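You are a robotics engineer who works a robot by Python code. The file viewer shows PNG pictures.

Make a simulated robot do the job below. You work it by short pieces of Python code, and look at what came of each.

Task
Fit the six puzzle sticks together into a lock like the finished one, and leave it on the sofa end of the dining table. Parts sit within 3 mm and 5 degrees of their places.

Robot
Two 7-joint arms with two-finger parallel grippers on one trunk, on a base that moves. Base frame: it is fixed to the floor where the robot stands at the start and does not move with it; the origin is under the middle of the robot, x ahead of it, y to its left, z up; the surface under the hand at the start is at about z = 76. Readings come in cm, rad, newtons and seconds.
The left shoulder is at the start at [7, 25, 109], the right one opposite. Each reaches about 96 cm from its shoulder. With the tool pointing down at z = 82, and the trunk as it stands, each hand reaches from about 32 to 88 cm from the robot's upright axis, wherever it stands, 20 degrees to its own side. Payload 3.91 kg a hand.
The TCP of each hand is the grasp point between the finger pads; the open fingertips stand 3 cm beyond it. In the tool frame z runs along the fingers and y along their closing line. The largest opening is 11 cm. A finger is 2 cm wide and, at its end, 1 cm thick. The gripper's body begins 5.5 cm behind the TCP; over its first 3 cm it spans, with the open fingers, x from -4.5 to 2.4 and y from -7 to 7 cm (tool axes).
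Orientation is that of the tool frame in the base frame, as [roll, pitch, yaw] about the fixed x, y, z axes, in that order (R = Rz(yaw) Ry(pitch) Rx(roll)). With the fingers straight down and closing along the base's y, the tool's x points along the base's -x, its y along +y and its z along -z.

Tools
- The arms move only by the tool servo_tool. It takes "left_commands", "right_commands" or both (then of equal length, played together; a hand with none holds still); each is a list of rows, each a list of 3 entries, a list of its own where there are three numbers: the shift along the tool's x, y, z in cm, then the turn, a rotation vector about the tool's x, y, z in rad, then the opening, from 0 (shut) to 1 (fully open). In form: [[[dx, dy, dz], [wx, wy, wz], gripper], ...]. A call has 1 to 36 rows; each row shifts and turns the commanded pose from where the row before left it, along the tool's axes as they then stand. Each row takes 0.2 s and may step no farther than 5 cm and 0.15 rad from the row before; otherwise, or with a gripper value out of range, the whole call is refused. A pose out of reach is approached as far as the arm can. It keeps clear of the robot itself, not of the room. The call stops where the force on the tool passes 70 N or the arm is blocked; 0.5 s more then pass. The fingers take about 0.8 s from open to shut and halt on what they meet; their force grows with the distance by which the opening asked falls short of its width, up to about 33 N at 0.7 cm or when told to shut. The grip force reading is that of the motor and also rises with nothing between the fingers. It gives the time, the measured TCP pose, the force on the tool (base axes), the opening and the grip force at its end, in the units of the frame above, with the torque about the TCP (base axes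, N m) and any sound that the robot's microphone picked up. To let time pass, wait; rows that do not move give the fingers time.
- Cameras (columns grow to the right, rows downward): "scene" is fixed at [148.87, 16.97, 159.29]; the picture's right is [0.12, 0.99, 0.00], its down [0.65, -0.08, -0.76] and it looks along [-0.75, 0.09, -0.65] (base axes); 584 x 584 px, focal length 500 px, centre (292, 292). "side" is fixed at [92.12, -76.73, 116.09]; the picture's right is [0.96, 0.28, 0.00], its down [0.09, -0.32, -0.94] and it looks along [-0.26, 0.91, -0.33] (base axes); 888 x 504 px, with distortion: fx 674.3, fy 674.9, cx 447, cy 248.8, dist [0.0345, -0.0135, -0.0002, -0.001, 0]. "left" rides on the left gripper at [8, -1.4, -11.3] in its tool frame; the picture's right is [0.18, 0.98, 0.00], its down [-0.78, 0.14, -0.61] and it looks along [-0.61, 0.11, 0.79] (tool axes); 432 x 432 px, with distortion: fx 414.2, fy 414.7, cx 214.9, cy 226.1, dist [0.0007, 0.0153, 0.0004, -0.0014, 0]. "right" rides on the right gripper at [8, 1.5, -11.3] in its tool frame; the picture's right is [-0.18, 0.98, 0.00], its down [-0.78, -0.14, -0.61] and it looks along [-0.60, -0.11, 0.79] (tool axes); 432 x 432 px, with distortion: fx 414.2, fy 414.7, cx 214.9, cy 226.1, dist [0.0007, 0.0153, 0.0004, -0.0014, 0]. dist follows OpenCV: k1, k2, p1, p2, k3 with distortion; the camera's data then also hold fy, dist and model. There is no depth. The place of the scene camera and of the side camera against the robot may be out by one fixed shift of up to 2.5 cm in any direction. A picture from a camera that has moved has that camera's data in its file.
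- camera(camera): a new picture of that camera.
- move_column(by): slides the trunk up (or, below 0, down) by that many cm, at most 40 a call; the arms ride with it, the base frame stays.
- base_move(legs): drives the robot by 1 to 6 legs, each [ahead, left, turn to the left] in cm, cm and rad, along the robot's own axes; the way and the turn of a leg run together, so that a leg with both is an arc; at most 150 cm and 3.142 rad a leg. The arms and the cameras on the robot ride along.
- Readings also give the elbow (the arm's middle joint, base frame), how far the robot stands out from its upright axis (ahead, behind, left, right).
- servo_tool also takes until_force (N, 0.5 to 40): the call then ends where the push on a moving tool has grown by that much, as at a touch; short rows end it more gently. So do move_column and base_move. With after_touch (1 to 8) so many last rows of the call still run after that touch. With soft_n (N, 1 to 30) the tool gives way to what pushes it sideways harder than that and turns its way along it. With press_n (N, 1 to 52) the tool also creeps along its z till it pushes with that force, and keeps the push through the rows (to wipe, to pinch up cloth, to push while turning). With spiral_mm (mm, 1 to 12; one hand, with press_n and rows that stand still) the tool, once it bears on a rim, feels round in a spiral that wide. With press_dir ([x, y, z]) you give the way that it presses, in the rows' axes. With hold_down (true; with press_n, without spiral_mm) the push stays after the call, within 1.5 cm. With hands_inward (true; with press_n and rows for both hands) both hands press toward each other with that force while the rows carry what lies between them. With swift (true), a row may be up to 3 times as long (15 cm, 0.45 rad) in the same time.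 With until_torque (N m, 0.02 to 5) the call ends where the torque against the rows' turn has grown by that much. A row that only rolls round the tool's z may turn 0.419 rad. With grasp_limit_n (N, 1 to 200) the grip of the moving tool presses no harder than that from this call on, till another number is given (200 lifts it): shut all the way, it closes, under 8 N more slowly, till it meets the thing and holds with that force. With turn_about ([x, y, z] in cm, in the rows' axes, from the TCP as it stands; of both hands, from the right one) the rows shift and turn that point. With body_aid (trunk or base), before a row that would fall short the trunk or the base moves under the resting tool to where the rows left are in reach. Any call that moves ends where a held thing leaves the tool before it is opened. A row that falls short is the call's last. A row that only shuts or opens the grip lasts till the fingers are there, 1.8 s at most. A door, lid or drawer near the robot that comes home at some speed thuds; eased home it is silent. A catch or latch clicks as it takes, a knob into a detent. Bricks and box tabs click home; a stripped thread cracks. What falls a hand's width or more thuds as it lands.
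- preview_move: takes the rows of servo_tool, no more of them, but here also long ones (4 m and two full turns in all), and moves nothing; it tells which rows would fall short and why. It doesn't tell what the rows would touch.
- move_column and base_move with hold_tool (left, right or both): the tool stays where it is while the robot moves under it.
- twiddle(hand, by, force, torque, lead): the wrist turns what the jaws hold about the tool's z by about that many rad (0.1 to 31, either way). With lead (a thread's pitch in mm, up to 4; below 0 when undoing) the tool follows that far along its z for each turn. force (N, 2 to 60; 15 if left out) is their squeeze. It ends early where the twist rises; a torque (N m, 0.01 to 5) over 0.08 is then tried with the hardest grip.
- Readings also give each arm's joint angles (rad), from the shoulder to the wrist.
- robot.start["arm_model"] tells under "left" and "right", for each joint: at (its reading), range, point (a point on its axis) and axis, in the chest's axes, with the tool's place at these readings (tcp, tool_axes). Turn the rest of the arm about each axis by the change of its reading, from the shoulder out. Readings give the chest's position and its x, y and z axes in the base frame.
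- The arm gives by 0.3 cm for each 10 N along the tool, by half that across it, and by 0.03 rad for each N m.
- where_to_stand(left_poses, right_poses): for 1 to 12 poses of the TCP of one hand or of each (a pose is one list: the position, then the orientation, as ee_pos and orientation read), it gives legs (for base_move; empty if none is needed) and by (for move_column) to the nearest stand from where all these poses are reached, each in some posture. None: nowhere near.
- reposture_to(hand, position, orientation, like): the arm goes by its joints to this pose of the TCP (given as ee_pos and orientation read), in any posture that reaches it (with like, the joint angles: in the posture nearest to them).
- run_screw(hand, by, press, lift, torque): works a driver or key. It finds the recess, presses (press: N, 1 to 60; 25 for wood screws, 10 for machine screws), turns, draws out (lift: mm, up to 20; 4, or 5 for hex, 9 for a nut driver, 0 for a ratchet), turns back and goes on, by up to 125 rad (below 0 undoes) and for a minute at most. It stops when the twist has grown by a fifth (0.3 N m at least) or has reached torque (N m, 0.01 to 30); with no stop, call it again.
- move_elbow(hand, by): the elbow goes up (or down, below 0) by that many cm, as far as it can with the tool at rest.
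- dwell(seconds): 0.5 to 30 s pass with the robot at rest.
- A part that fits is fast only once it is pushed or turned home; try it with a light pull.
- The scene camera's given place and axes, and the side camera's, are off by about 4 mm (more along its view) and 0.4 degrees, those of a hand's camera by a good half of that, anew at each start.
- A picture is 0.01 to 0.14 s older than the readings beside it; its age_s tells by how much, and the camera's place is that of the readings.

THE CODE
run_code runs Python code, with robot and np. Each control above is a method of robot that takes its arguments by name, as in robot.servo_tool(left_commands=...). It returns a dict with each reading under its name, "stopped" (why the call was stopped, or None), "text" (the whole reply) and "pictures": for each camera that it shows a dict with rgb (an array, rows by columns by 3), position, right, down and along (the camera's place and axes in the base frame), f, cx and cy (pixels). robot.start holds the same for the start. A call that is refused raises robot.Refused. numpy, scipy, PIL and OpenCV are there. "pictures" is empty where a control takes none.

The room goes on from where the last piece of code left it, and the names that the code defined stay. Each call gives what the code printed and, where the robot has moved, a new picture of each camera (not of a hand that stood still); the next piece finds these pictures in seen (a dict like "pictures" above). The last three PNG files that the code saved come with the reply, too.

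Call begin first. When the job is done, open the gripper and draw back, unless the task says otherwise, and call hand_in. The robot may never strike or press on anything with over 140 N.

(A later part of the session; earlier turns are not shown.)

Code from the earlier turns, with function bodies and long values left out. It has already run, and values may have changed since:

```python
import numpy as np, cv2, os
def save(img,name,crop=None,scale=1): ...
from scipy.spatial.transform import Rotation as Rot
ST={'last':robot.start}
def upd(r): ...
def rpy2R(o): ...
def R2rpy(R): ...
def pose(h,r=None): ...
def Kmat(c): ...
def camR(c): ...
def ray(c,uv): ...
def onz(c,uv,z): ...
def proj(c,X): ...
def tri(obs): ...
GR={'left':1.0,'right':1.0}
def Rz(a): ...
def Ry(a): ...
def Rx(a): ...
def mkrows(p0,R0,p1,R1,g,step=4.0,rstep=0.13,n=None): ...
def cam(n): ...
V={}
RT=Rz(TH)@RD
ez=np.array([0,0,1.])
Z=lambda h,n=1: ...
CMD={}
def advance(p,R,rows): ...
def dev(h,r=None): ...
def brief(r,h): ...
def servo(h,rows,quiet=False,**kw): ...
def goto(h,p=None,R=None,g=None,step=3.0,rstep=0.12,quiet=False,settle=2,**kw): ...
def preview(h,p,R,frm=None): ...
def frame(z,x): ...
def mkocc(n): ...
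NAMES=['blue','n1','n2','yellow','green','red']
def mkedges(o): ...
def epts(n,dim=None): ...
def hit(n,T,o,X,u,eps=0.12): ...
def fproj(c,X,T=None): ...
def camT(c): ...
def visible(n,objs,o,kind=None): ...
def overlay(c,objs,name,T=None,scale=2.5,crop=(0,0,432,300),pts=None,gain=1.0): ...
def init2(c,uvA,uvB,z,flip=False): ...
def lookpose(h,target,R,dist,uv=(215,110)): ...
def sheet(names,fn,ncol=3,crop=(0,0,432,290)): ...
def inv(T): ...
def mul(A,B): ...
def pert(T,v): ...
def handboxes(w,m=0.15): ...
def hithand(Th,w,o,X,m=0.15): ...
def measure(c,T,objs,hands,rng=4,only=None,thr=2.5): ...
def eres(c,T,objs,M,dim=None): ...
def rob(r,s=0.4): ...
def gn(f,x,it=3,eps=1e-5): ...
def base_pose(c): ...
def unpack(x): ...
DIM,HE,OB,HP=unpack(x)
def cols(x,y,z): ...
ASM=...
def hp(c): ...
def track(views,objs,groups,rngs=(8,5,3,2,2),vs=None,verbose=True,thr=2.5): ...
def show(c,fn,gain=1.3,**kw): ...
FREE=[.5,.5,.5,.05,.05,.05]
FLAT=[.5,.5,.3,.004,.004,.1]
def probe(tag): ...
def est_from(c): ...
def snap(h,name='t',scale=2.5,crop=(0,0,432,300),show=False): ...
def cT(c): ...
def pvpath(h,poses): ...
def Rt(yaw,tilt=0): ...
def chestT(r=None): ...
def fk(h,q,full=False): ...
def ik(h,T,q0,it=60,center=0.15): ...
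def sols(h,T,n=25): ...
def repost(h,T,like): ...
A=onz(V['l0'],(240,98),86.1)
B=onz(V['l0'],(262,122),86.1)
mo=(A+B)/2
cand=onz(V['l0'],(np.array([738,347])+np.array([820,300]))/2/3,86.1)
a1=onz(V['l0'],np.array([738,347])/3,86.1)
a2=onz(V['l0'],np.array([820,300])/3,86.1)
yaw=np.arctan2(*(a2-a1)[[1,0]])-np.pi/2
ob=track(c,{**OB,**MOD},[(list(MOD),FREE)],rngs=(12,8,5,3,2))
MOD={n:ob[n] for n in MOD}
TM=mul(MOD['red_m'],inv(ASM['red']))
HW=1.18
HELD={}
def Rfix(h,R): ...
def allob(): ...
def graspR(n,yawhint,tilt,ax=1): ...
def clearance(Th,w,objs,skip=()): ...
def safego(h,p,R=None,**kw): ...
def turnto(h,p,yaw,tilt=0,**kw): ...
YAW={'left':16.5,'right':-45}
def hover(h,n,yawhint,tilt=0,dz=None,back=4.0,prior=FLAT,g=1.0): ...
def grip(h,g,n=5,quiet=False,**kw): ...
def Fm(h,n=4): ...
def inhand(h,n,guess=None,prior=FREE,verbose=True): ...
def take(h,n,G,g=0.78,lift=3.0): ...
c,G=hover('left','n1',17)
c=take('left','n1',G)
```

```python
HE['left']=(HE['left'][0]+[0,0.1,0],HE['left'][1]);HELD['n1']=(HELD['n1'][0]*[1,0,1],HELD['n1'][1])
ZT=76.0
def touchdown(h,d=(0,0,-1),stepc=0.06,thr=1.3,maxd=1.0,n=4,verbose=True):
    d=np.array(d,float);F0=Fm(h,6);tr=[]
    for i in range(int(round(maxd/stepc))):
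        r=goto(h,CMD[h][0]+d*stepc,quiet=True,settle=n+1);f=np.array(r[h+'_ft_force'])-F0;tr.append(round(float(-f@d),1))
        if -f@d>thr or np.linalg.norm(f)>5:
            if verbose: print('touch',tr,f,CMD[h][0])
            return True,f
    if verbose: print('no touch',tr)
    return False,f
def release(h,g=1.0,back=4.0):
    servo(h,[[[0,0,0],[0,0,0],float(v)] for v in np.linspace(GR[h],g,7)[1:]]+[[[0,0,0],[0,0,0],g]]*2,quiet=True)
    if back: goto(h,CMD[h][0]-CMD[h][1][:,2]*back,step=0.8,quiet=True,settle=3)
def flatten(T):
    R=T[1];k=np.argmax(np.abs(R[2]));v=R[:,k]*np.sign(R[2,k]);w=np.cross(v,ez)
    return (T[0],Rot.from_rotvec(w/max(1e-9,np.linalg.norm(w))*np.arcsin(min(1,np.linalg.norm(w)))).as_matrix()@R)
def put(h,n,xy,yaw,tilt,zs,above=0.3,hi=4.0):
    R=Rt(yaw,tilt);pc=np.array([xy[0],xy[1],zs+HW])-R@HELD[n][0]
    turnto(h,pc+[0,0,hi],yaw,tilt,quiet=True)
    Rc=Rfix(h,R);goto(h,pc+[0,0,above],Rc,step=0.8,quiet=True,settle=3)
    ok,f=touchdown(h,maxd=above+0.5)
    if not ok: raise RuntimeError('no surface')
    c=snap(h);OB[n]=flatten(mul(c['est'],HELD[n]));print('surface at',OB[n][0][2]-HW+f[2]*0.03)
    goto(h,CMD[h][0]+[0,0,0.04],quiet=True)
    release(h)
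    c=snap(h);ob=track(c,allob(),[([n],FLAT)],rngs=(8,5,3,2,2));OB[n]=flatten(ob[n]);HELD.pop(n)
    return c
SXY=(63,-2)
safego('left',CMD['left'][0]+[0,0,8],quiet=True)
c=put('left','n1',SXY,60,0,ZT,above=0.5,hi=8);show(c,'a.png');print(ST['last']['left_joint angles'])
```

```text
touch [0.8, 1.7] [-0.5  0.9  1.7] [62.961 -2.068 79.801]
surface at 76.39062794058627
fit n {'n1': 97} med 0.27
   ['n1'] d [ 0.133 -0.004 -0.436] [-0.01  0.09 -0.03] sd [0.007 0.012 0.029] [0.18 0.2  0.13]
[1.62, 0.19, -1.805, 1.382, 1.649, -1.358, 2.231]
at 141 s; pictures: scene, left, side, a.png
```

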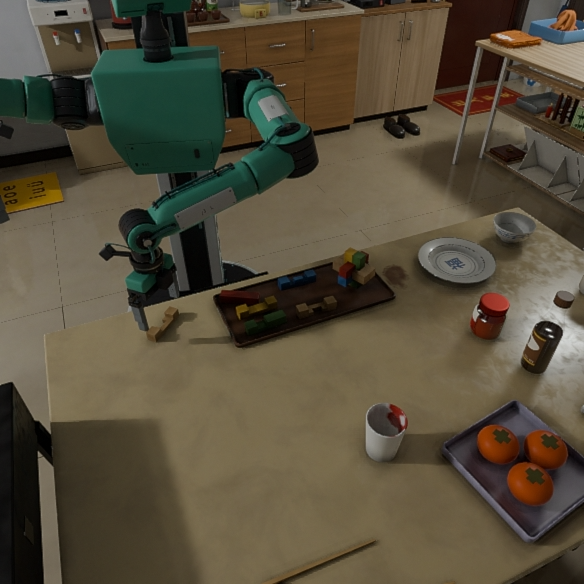

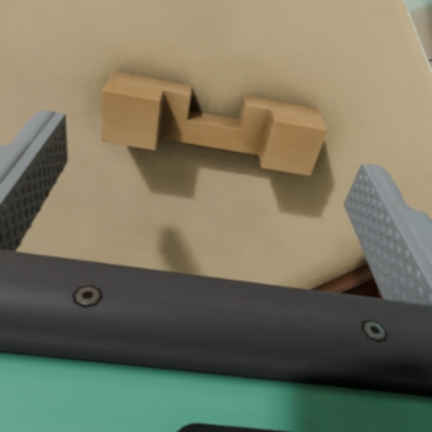

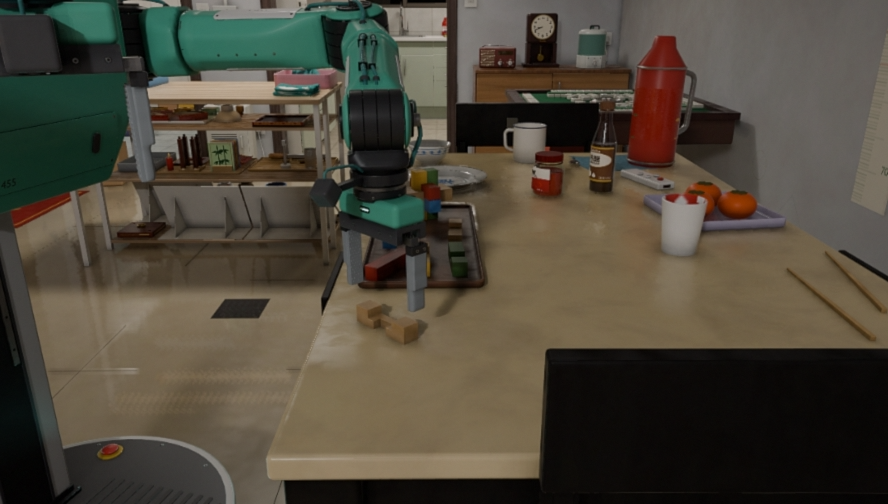

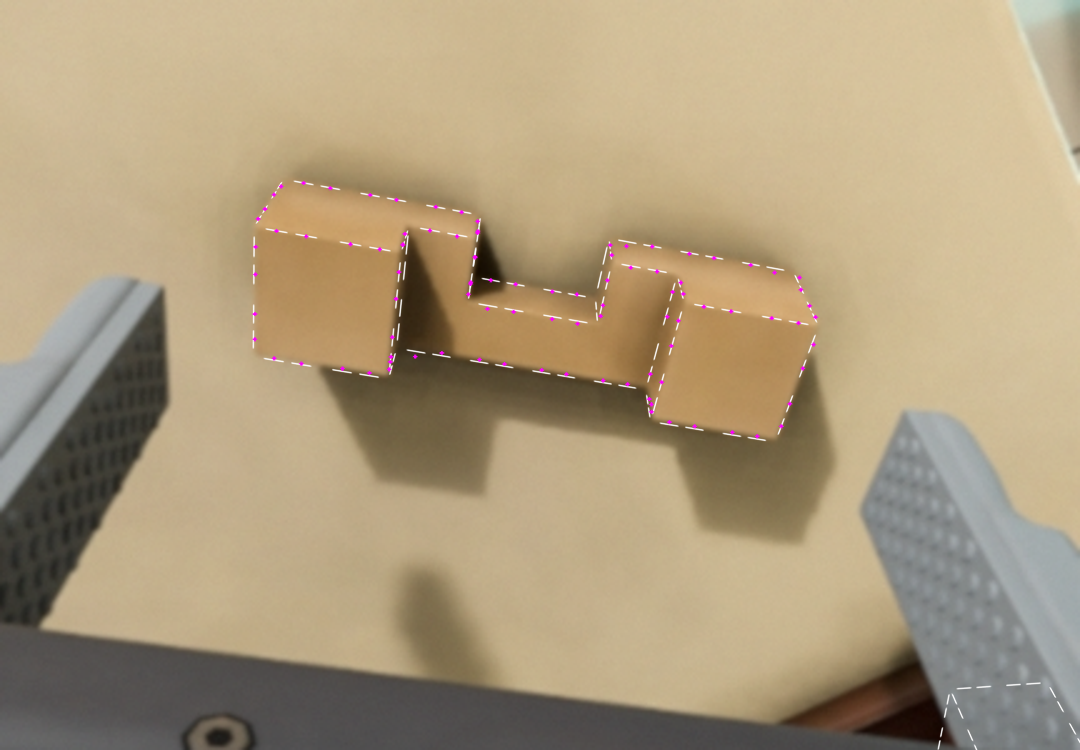

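```python
r=servo('left',Z('left',5),quiet=True);print(r['text'])
r=goto('left',CMD['left'][0]+[0,0,0.06],quiet=True,settle=5);print(r['text'])
r=upd(robot.dwell(seconds=1.0));print(r['text'])
```

```text
time: 141.7
left_ee_pos: [62.91, -2.17, 83.86]
left_orientation: [-3.135, 0.006, -2.092]
left_ft_force: [-0.4, -0.6, -0.5]
left_mean force: [0.16, 0.14, -0.12]
left_moment: [0.01, -0.02, -0.01]
left_grip_width: 11.01
left_gripper_force: 0.0
left_joint angles: [1.62, 0.19, -1.805, 1.381, 1.649, -1.358, 2.231]
left_elbow: [46.52, 30.67, 110.72]
right_ee_pos: [50.07, -35.12, 104.95]
right_orientation: [3.138, 0.001, 2.361]
right_ft_force: [-0.1, 0.8, 0.1]
right_mean force: [-0.11, -0.08, -0.17]
right_moment: [-0.02, 0.01, 0.0]
right_grip_width: 11.01
right_gripper_force: 0.0
right_joint angles: [2.251, 1.115, -1.99, 1.963, -1.236, 1.646, -1.562]
right_elbow: [22.41, -60.25, 120.83]
left joints allow a turn about the tool's z of: [5.236, -0.698]
trunk travel left (down, up): [-52.5, 41.5]
robot x, y, heading: [-0.21, -0.13, -0.002]
stands out: [69.6, 29.0, 38.2, 68.4]
chest position: [0.39, -0.03, 109.18]
chest axes: [[1.0, 0.0, -0.004], [0.0, 1.0, 0.0014], [0.004, -0.0014, 1.0]]
time: 143.0
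left_ee_pos: [62.91, -2.16, 83.86]
left_orientation: [-3.135, 0.006, -2.092]
left_ft_force: [-0.6, 0.1, 0.7]
left_mean force: [-0.16, -0.26, -0.01]
left_moment: [0.01, -0.01, 0.0]
left_grip_width: 11.01
left_gripper_force: 0.0
left_joint angles: [1.62, 0.19, -1.805, 1.381, 1.649, -1.358, 2.231]
left_elbow: [46.52, 30.67, 110.72]
right_ee_pos: [50.07, -35.11, 104.94]
right_orientation: [3.138, 0.001, 2.361]
right_ft_force: [0.4, 0.1, -0.4]
right_mean force: [-0.08, -0.22, 0.23]
right_moment: [0.01, 0.02, 0.0]
right_grip_width: 11.01
right_gripper_force: 0.0
right_joint angles: [2.251, 1.115, -1.99, 1.963, -1.236, 1.646, -1.562]
right_elbow: [22.41, -60.25, 120.83]
left joints allow a turn about the tool's z of: [5.236, -0.698]
trunk travel left (down, up): [-52.5, 41.5]
robot x, y, heading: [-0.21, -0.13, -0.002]
stands out: [69.6, 29.0, 38.2, 68.4]
chest position: [0.39, -0.03, 109.18]
chest axes: [[1.0, 0.0, -0.004], [0.0, 1.0, 0.0014], [0.004, -0.0014, 1.0]]
time: 144.0
left_ee_pos: [62.91, -2.16, 83.86]
left_orientation: [-3.135, 0.006, -2.092]
left_ft_force: [-0.8, -0.5, -0.3]
left_mean force: [-0.39, -0.06, -0.04]
left_moment: [0.02, 0.03, 0.01]
left_grip_width: 11.01
left_gripper_force: 0.0
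left_joint angles: [1.62, 0.19, -1.805, 1.381, 1.649, -1.358, 2.231]
left_elbow: [46.52, 30.67, 110.72]
right_ee_pos: [50.07, -35.11, 104.95]
right_orientation: [3.138, 0.001, 2.361]
right_ft_force: [0.9, 0.6, 0.5]
right_mean force: [-0.19, -0.19, -0.06]
right_moment: [0.03, -0.01, -0.03]
right_grip_width: 11.01
right_gripper_force: 0.2
right_joint angles: [2.251, 1.115, -1.99, 1.963, -1.236, 1.646, -1.562]
right_elbow: [22.41, -60.25, 120.83]
trunk travel left (down, up): [-52.5, 41.5]
robot x, y, heading: [-0.21, -0.13, -0.002]
stands out: [69.6, 29.0, 38.2, 68.4]
chest position: [0.39, -0.03, 109.18]
chest axes: [[1.0, 0.0, -0.004], [0.0, 1.0, 0.0014], [0.004, -0.0014, 1.0]]
at 144 s; pictures: scene, side
```

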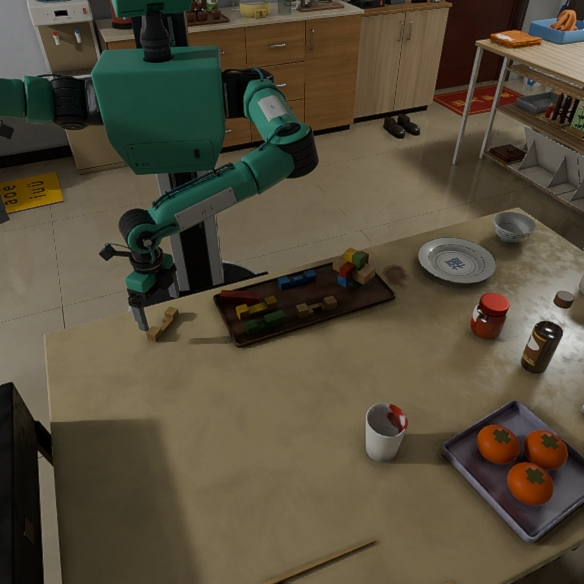

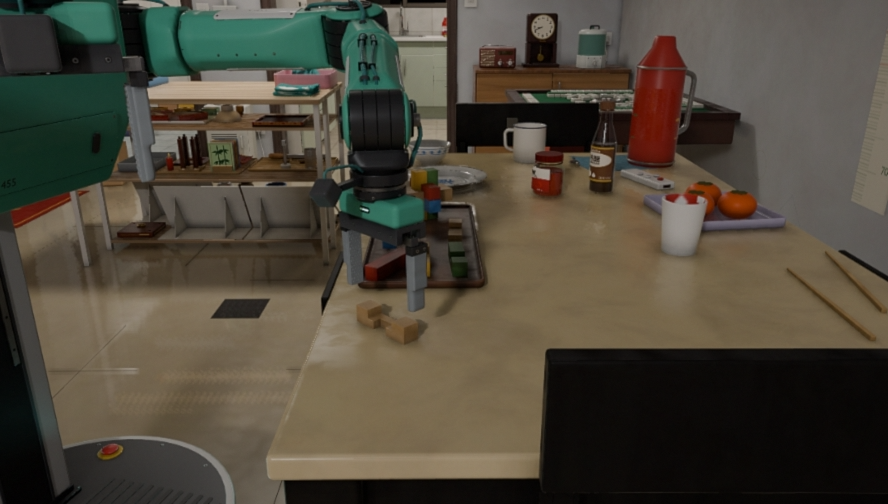

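```python
def FF(r,h): return np.array(r.get(h+'_mean force',r[h+'_ft_force']))
def Fm(h,n=6): return FF(servo(h,Z(h,n),quiet=True),h)
def brief(r,h):
    d,w=dev(h,r)
    print(h,'cmd',CMD[h][0].round(2),'dev',d.round(2),w.round(3),'F',FF(r,h),'M',r[h+'_moment'],'w',r[h+'_grip_width'],'gf',r[h+'_gripper_force'],'stop',r['stopped'],[l for l in r['text'].split('\n') if 'sound' in l or 'hear' in l or 'click' in l or 'thud' in l])
def touchdown(h,d=(0,0,-1),stepc=0.08,thr=1.0,maxd=1.0,n=5,verbose=True):
    d=np.array(d,float);F0=Fm(h,8);tr=[]
    for i in range(int(round(maxd/stepc))):
        r=goto(h,CMD[h][0]+d*stepc,quiet=True,settle=n+1);f=FF(r,h)-F0
        if -f@d>thr: f=Fm(h,8)-F0
        tr.append(round(float(-f@d),1))
        if -f@d>thr or np.linalg.norm(f)>5:
            if verbose: print('touch',tr,f,CMD[h][0])
            return True,f
    if verbose: print('no touch',tr,f)
    return False,f
def take(h,n,G,g=0.78,lift=3.0):
    R=Rfix(h,G[1])
    safego(h,G[0]-G[1]@[0,0,2.6],R,quiet=True,settle=1)
    F0=Fm(h,5)
    for d in (1.8,1.0,0.4,0):
        r=goto(h,G[0]-G[1]@[0,0,d],R,step=0.4,quiet=True,settle=4)
        if np.linalg.norm(FF(r,h)-F0)>2.5:
            brief(r,h);goto(h,G[0]-G[1]@[0,0,d+0.6],R);raise RuntimeError('touch on the way down')
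    w=GR[h]
    servo(h,[[[0,0,0],[0,0,0],float(v)] for v in np.linspace(w,g,7)[1:]]+[[[0,0,0],[0,0,0],g]]*3)
    T0=mul(inv(G),OB[n]);HELD[n]=(T0[0]*[1,0,1],T0[1])
    goto(h,CMD[h][0]+[0,0,lift],step=0.8,settle=3,quiet=True)
    return inhand(h,n)
print(OB['n1'][0])
c,G=hover('left','n1',60,-45,dz=2.7);show(c,'a.png',gain=1)
```

```text
[63.102 -2.051 77.083]
fit n {'n1': 89} med 0.35
   ['n1'] d [ 0.006 -0.031 -0.004] [-0.14  0.16  0.34] sd [0.014 0.026 0.011] [0.18 0.15 0.37]
grasp at [62.17  -3.745 78.989] yaw 60.6 piece [63.109 -2.083 77.08 ] clear {'n1': 0.7}
at 146 s; pictures: scene, left, side, a.png
```

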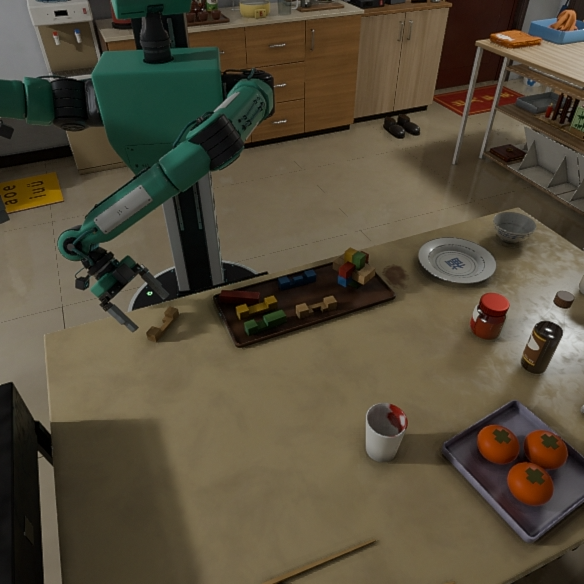

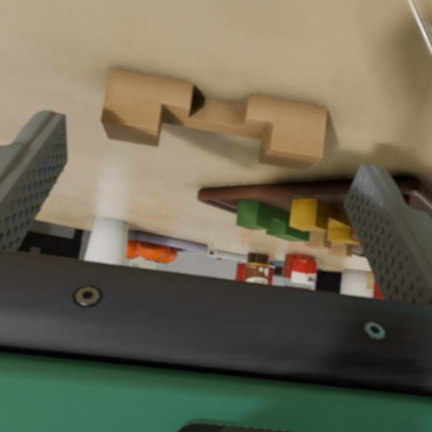

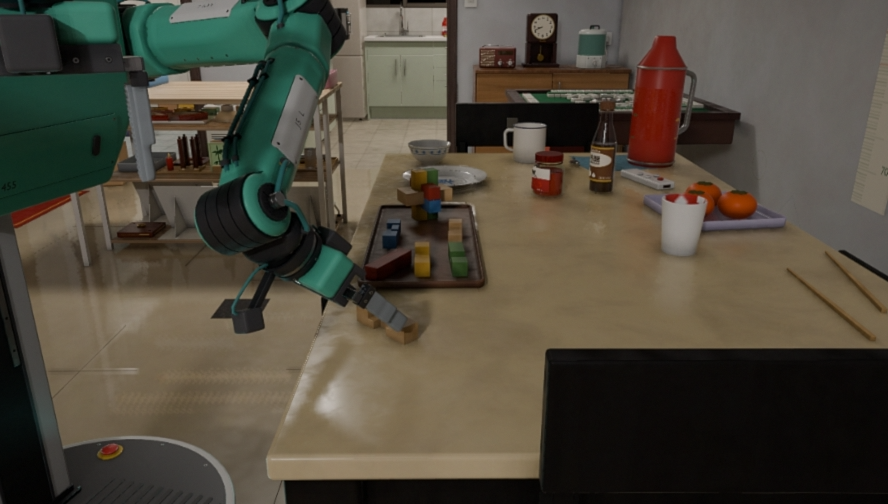

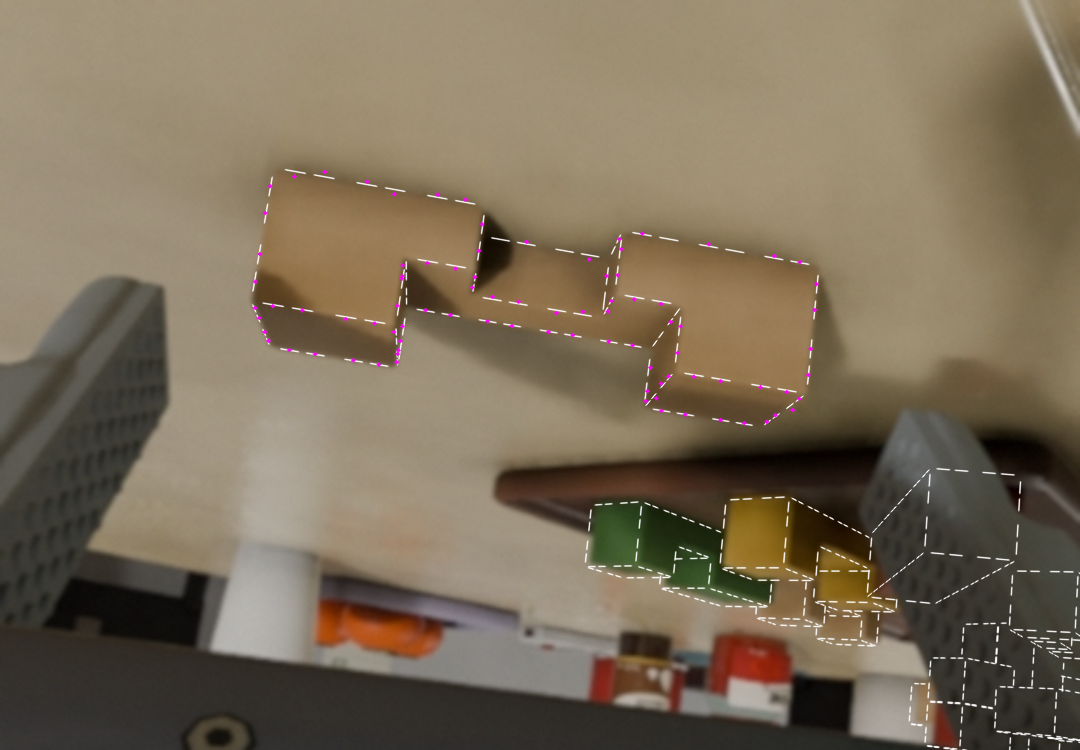

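```python
ZT=75.9
c=take('left','n1',G);show(c,'a.png',gain=1)
goto('left',CMD['left'][0]+[0,0,2],quiet=True)
c=put('left','n1',SXY,60,45,ZT,above=0.3,hi=5);show(c,'b.png',gain=1);print(ST['last']['left_joint angles'],OB['n1'])
```

```text
left cmd [62.17 -3.75 78.99] dev [ 0.17 -0.1  -0.07] [ 0.001  0.003 -0.   ] F [-0.09 -0.05  0.06] M [0.0, -0.01, -0.02] w 9.52 gf 32.9 stop None []
fit n {'n1': 81} med 0.20
   ['n1'] d [-0.003 -0.004  0.141] [-0.39  0.61  0.66] sd [0.016 0.03  0.01 ] [0.21 0.17 0.38]
in hand n1 [-0.097  0.001  2.597] long axis [ 0.003  1.    -0.013] z axis [-0.717 -0.007 -0.697]
touch [-0.2, -0.1, 1.9] [ 0.02 -0.1   1.87] [63.885 -0.469 79.045]
surface at 76.00531959954974
fit n {'n1': 88} med 0.29
   ['n1'] d [-0.062 -0.006 -0.037] [-0.01  0.13  0.2 ] sd [0.011 0.011 0.034] [0.2  0.2  0.14]
[1.299, 0.372, -1.438, 1.14, 2.103, -1.349, 1.689] (array([62.988, -2.044, 77.092]), array([[ 0.   , -0.865,  0.502],
       [ 0.   ,  0.502,  0.865],
       [-1.   ,  0.   ,  0.   ]]))
at 175 s; pictures: scene, left, side, a.png, b.png
```

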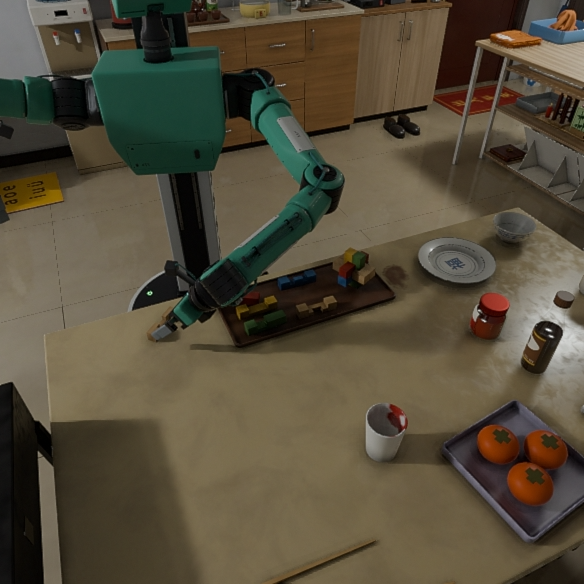

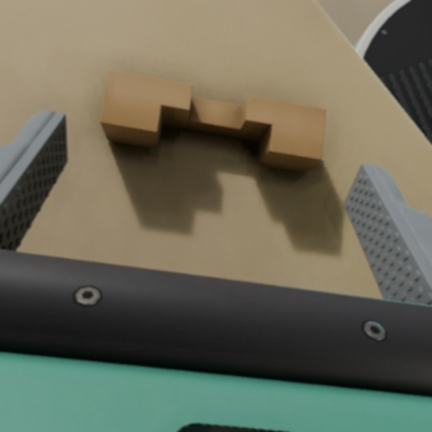

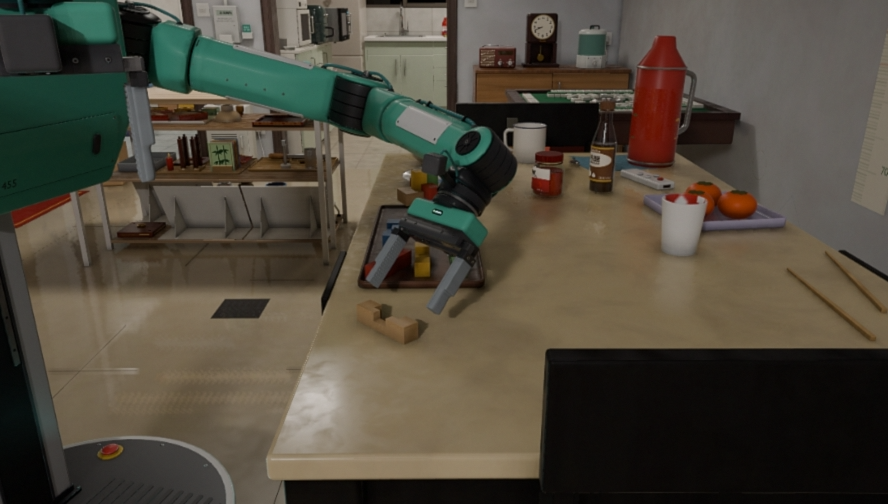

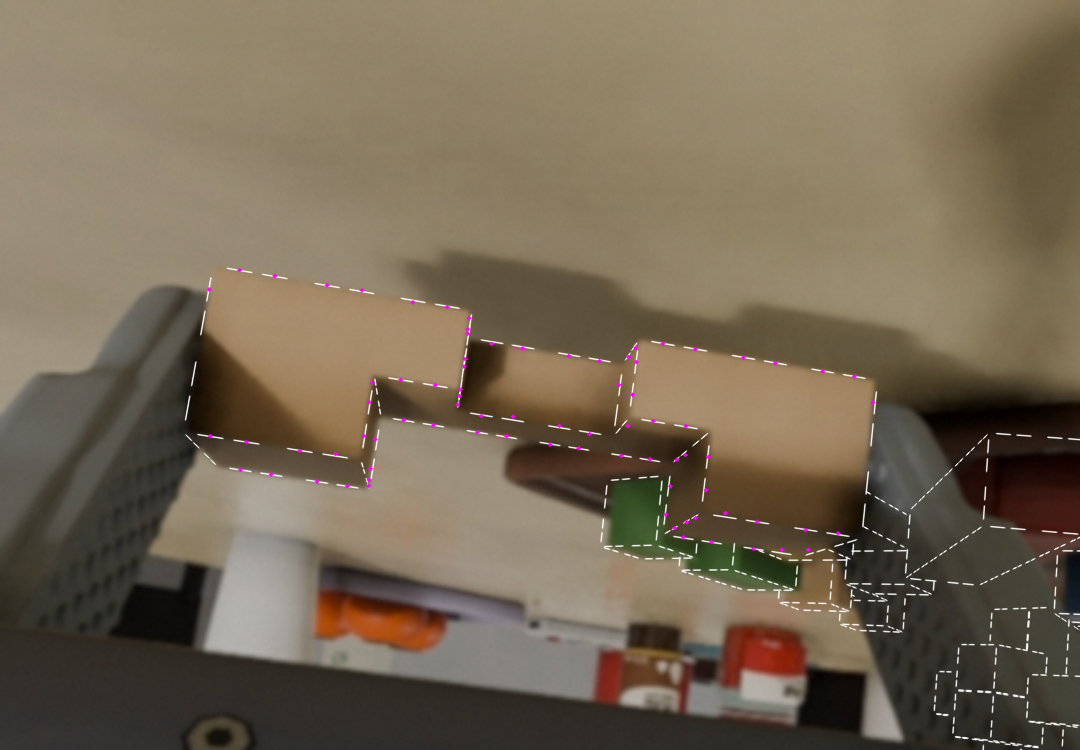

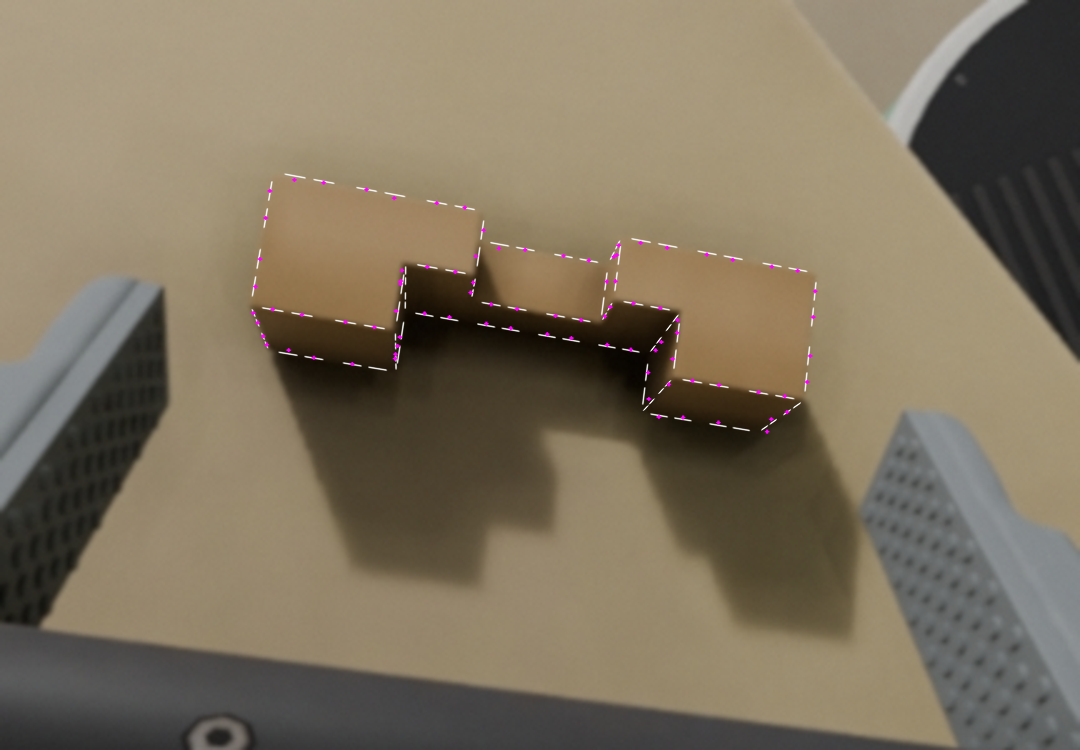

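```python
print(ST['last']['left_elbow'])
ZTRAY=76.42
def up(h,z):
    p=CMD[h][0].copy()
    if p[2]<z: p[2]=z;safego(h,p,quiet=True,settle=0)
up('left',84)
c,G=hover('left','n1',60);c=take('left','n1',G)
up('left',88)
c=put('left','n1',(57.0,32.0),17,0,ZTRAY,hi=8);show(c,'a.png')
up('left',86)
c,G=hover('left','n2',17);show(c,'b.png')
```

```text
[43.7, 37.69, 99.07]
fit n {'n1': 84} med 0.31
   ['n1'] d [ 0.073 -0.005 -0.059] [-0.06  0.13  0.18] sd [0.007 0.011 0.029] [0.18 0.19 0.12]
grasp at [63.061 -2.048 79.283] yaw 60.1 piece [63.061 -2.048 77.033] clear {'n1': 0.7}
left cmd [63.06 -2.05 79.28] dev [ 0.03 -0.01 -0.02] [ 0.003  0.004 -0.002] F [ 0.04 -0.05  0.1 ] M [-0.03, -0.05, -0.04] w 9.55 gf 32.0 stop None []
fit n {'n1': 74} med 0.25
   ['n1'] d [0.033 0.069 0.013] [-0.49  0.05  0.08] sd [0.007 0.011 0.024] [0.24 0.28 0.16]
in hand n1 [-0.076  0.006  2.238] long axis [0.001 1.    0.002] z axis [-1.     0.001  0.01 ]
touch [0.0, -0.4, -0.1, 1.5] [-0.08 -0.19  1.54] [56.929 31.972 79.818]
surface at 76.4265907175518
fit n {'n1': 87} med 0.17
   ['n1'] d [-0.05  -0.069  0.087] [ 0.16 -0.27 -0.07] sd [0.009 0.006 0.022] [0.19 0.17 0.11]
fit n {'n2': 94} med 0.15
   ['n2'] d [ 0.028  0.033 -0.111] [-0.06  0.14 -0.02] sd [0.009 0.006 0.022] [0.19 0.18 0.11]
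grasp at [62.52  34.009 79.887] yaw 14.8 piece [62.52  34.009 77.637] clear {'n2': 0.7, 'green': 1.07}
at 212 s; pictures: scene, left, side, a.png, b.png
```

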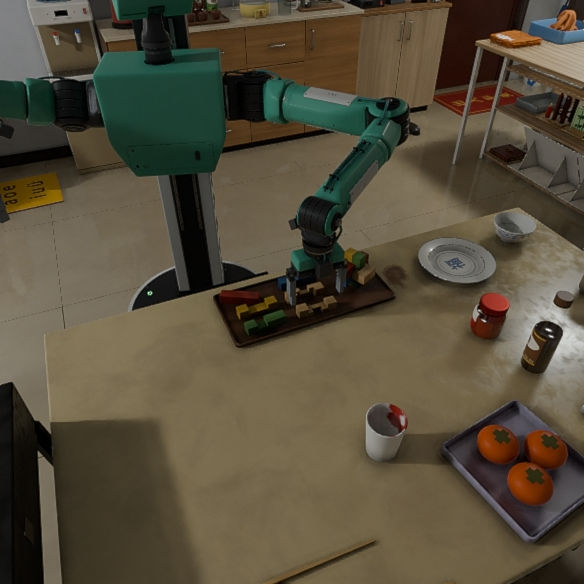

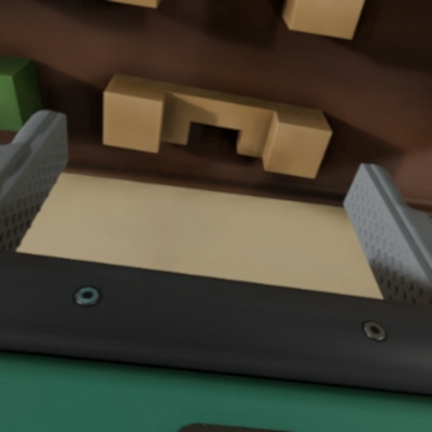

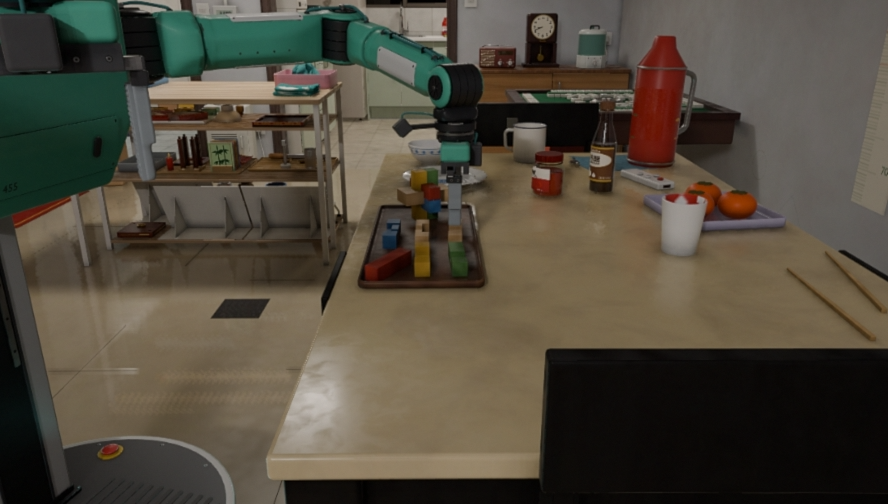

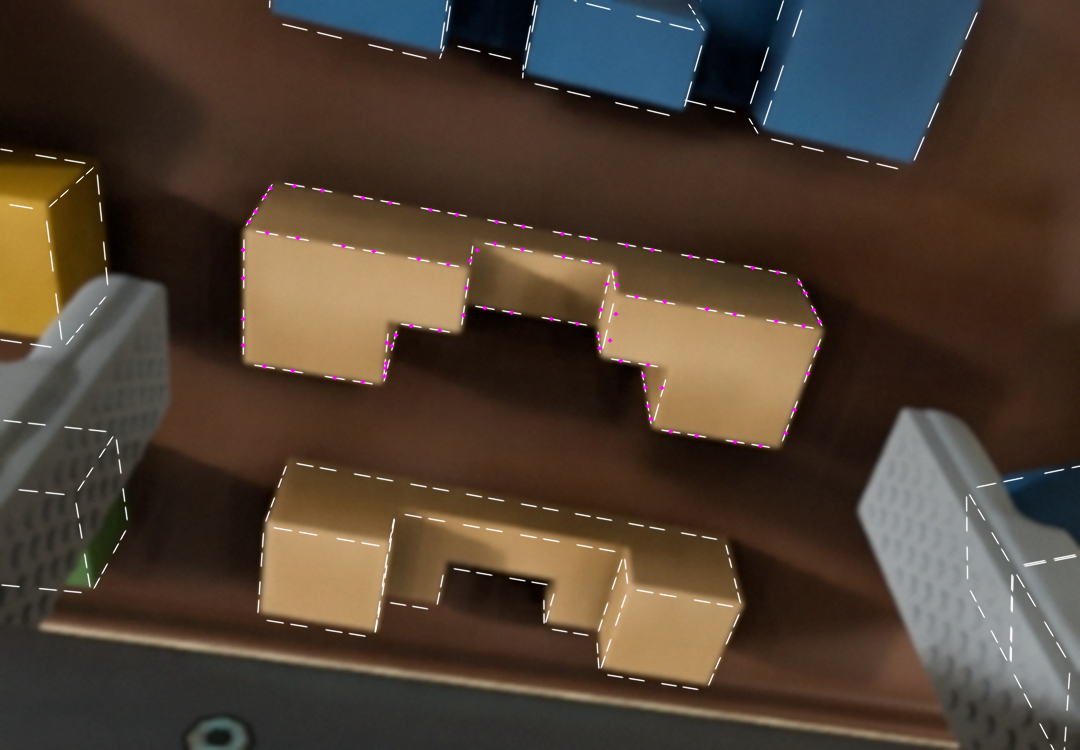

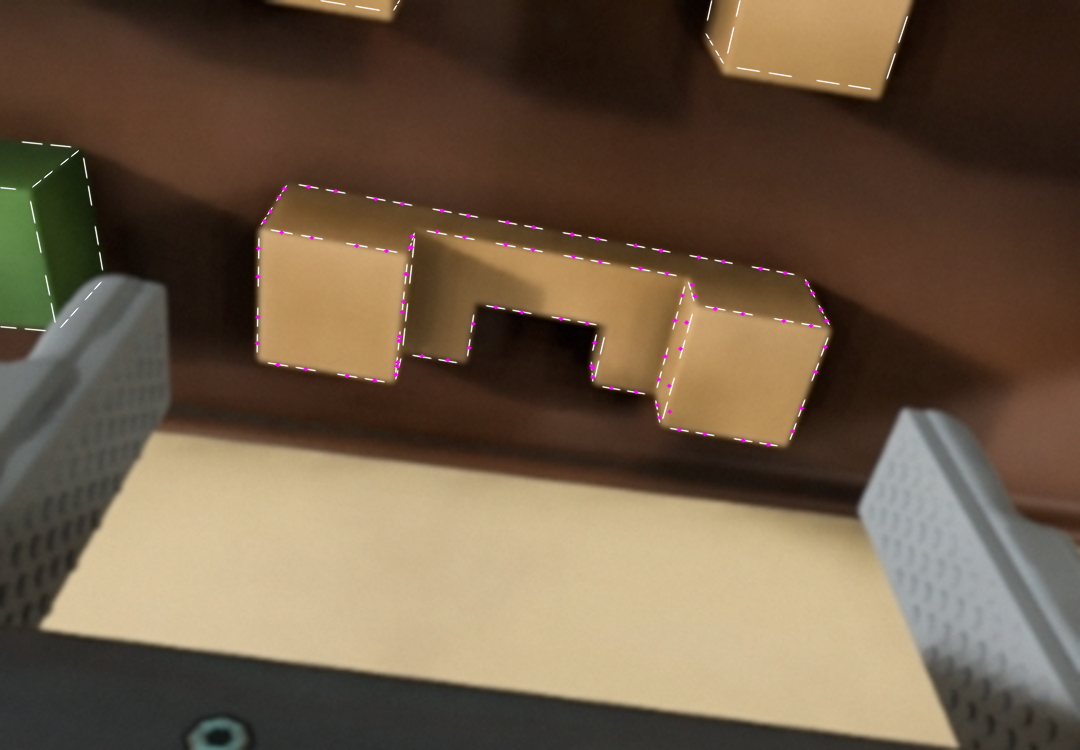

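```python
def roll(n,t0):
    up('left',84)
    c,G=hover('left',n,60,t0,dz=2.75);c=take('left',n,G)
    goto('left',CMD['left'][0]+[0,0,2],quiet=True)
    return put('left',n,SXY,60,-t0,ZT,above=0.3,hi=5)
c=take('left','n2',G);up('left',88)
c=put('left','n2',SXY,60,0,ZT,hi=8)
c=roll('n2',45);show(c,'a.png',gain=1);print(OB['n2'])
```

```text
left cmd [62.52 34.01 79.89] dev [0.08 0.06 0.07] [-0.003  0.002  0.001] F [ 0.12  0.01 -0.04] M [0.0, -0.01, 0.01] w 9.54 gf 32.2 stop None []
fit n {'n2': 86} med 0.15
   ['n2'] d [-0.151 -0.053 -0.032] [0.63 0.25 0.42] sd [0.01  0.006 0.02 ] [0.27 0.23 0.15]
in hand n2 [ 0.159 -0.012  2.283] long axis [-0.007 -1.     0.016] z axis [ 0.016 -0.016 -1.   ]
touch [0.0, -0.2, -0.0, -0.1, 0.6, 2.7] [-0.1  -0.94  2.7 ] [63.069 -1.856 79.183]
surface at 75.90677774590955
fit n {'n2': 89} med 0.37
   ['n2'] d [-0.002 -0.055  0.052] [-0.08  0.16 -0.37] sd [0.006 0.011 0.027] [0.19 0.2  0.13]
fit n {'n2': 88} med 0.35
   ['n2'] d [-0.104 -0.032 -0.051] [ 0.07  0.11 -0.34] sd [0.009 0.011 0.033] [0.2  0.2  0.14]
grasp at [63.797 -0.448 78.951] yaw 59.8 piece [62.819 -2.128 77.007] clear {'n2': 0.7}
left cmd [63.8  -0.45 78.95] dev [ 0.06 -0.05  0.18] [ 0.004  0.003 -0.001] F [-0.11 -0.02  0.16] M [-0.01, -0.02, -0.01] w 9.53 gf 31.9 stop None []
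fit n {'n2': 85} med 0.37
   ['n2'] d [ 0.033  0.057 -0.035] [ 0.75  0.47 -0.16] sd [0.007 0.006 0.029] [0.29 0.37 0.12]
in hand n2 [-0.072 -0.     2.729] long axis [-0.009 -1.     0.013] z axis [ 0.712 -0.016 -0.702]
touch [-0.1, -0.2, -0.3, -0.1, 0.0, 2.8] [0.4  0.82 2.82] [62.01  -3.715 78.779]
surface at 75.92555618098694
fit n {'n2': 95} med 0.27
   ['n2'] d [-0.027 -0.111  0.01 ] [-0.1   0.2  -0.77] sd [0.013 0.026 0.011] [0.18 0.15 0.42]
(array([62.988, -2.161, 77.031]), array([[ 0.   ,  0.867, -0.499],
       [ 0.   , -0.499, -0.867],
       [-1.   ,  0.   , -0.   ]]))
at 283 s; pictures: scene, left, side, a.png
```

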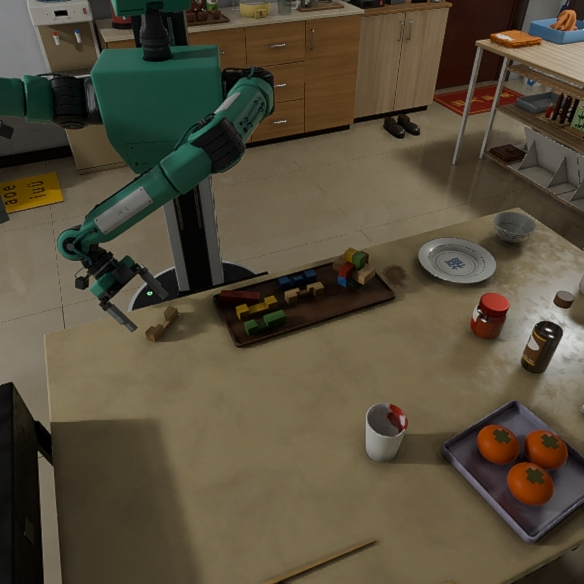

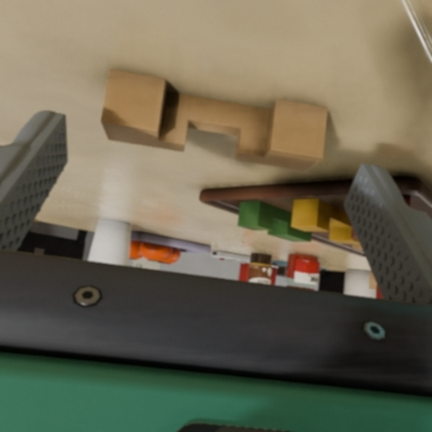

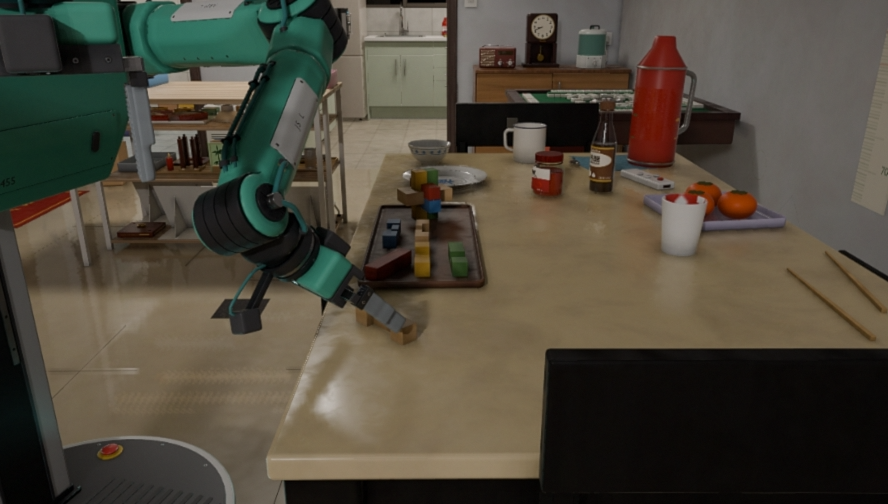

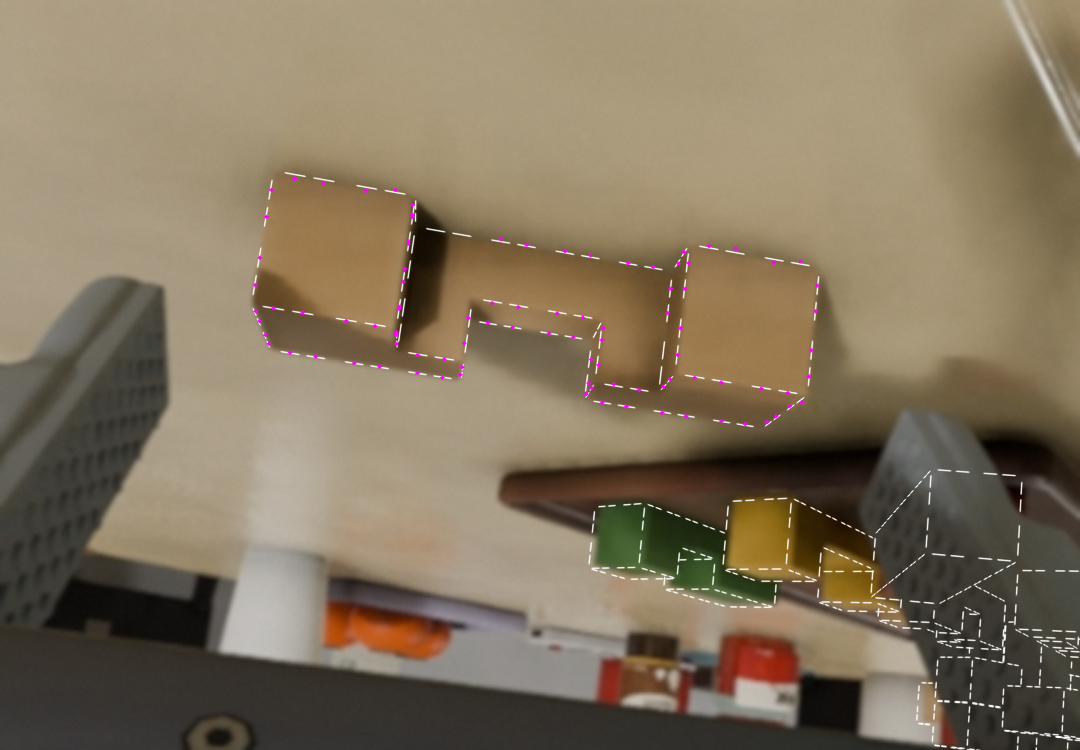

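```python
up('left',84)
c,G=hover('left','n2',60);c=take('left','n2',G)
up('left',88)
c=put('left','n2',(62.2,33.7),17,0,ZTRAY,hi=8)
up('left',86)
c,G=hover('left','yellow',17);show(c,'b.png')
```

```text
fit n {'n2': 95} med 0.38
   ['n2'] d [-0.004 -0.033  0.042] [-0.02  0.15 -0.11] sd [0.006 0.012 0.027] [0.2  0.2  0.14]
grasp at [62.984 -2.194 79.324] yaw 60.0 piece [62.984 -2.194 77.074] clear {'n2': 0.7}
left cmd [62.98 -2.19 79.32] dev [ 0.11 -0.1   0.26] [-0.002  0.     0.002] F [-0.03 -0.09  0.18] M [0.02, 0.01, 0.02] w 9.51 gf 31.7 stop None []
fit n {'n2': 88} med 0.29
   ['n2'] d [ 0.02   0.028 -0.06 ] [-0.33  0.67  0.07] sd [0.006 0.01  0.021] [0.24 0.26 0.16]
in hand n2 [-0.034 -0.004  2.31 ] long axis [-0.001 -1.     0.009] z axis [ 1.    -0.001 -0.012]
touch [-0.2, -0.2, 0.7, 2.5] [0.52 0.1  2.46] [62.166 33.693 79.89 ]
surface at 76.49142377298068
fit n {'n2': 95} med 0.23
   ['n2'] d [-0.028  0.018  0.127] [ 0.13 -0.26 -0.3 ] sd [0.01  0.006 0.022] [0.19 0.18 0.12]
fit n {'yellow': 84} med 0.12
   ['yellow'] d [-0.045  0.072 -0.054] [0.06 0.02 0.08] sd [0.009 0.007 0.022] [0.19 0.18 0.11]
grasp at [60.855 20.009 79.876] yaw 17.8 piece [60.855 20.009 77.626] clear {'n1': 0.66, 'yellow': 0.7}
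at 321 s; pictures: scene, left, side, b.png
```

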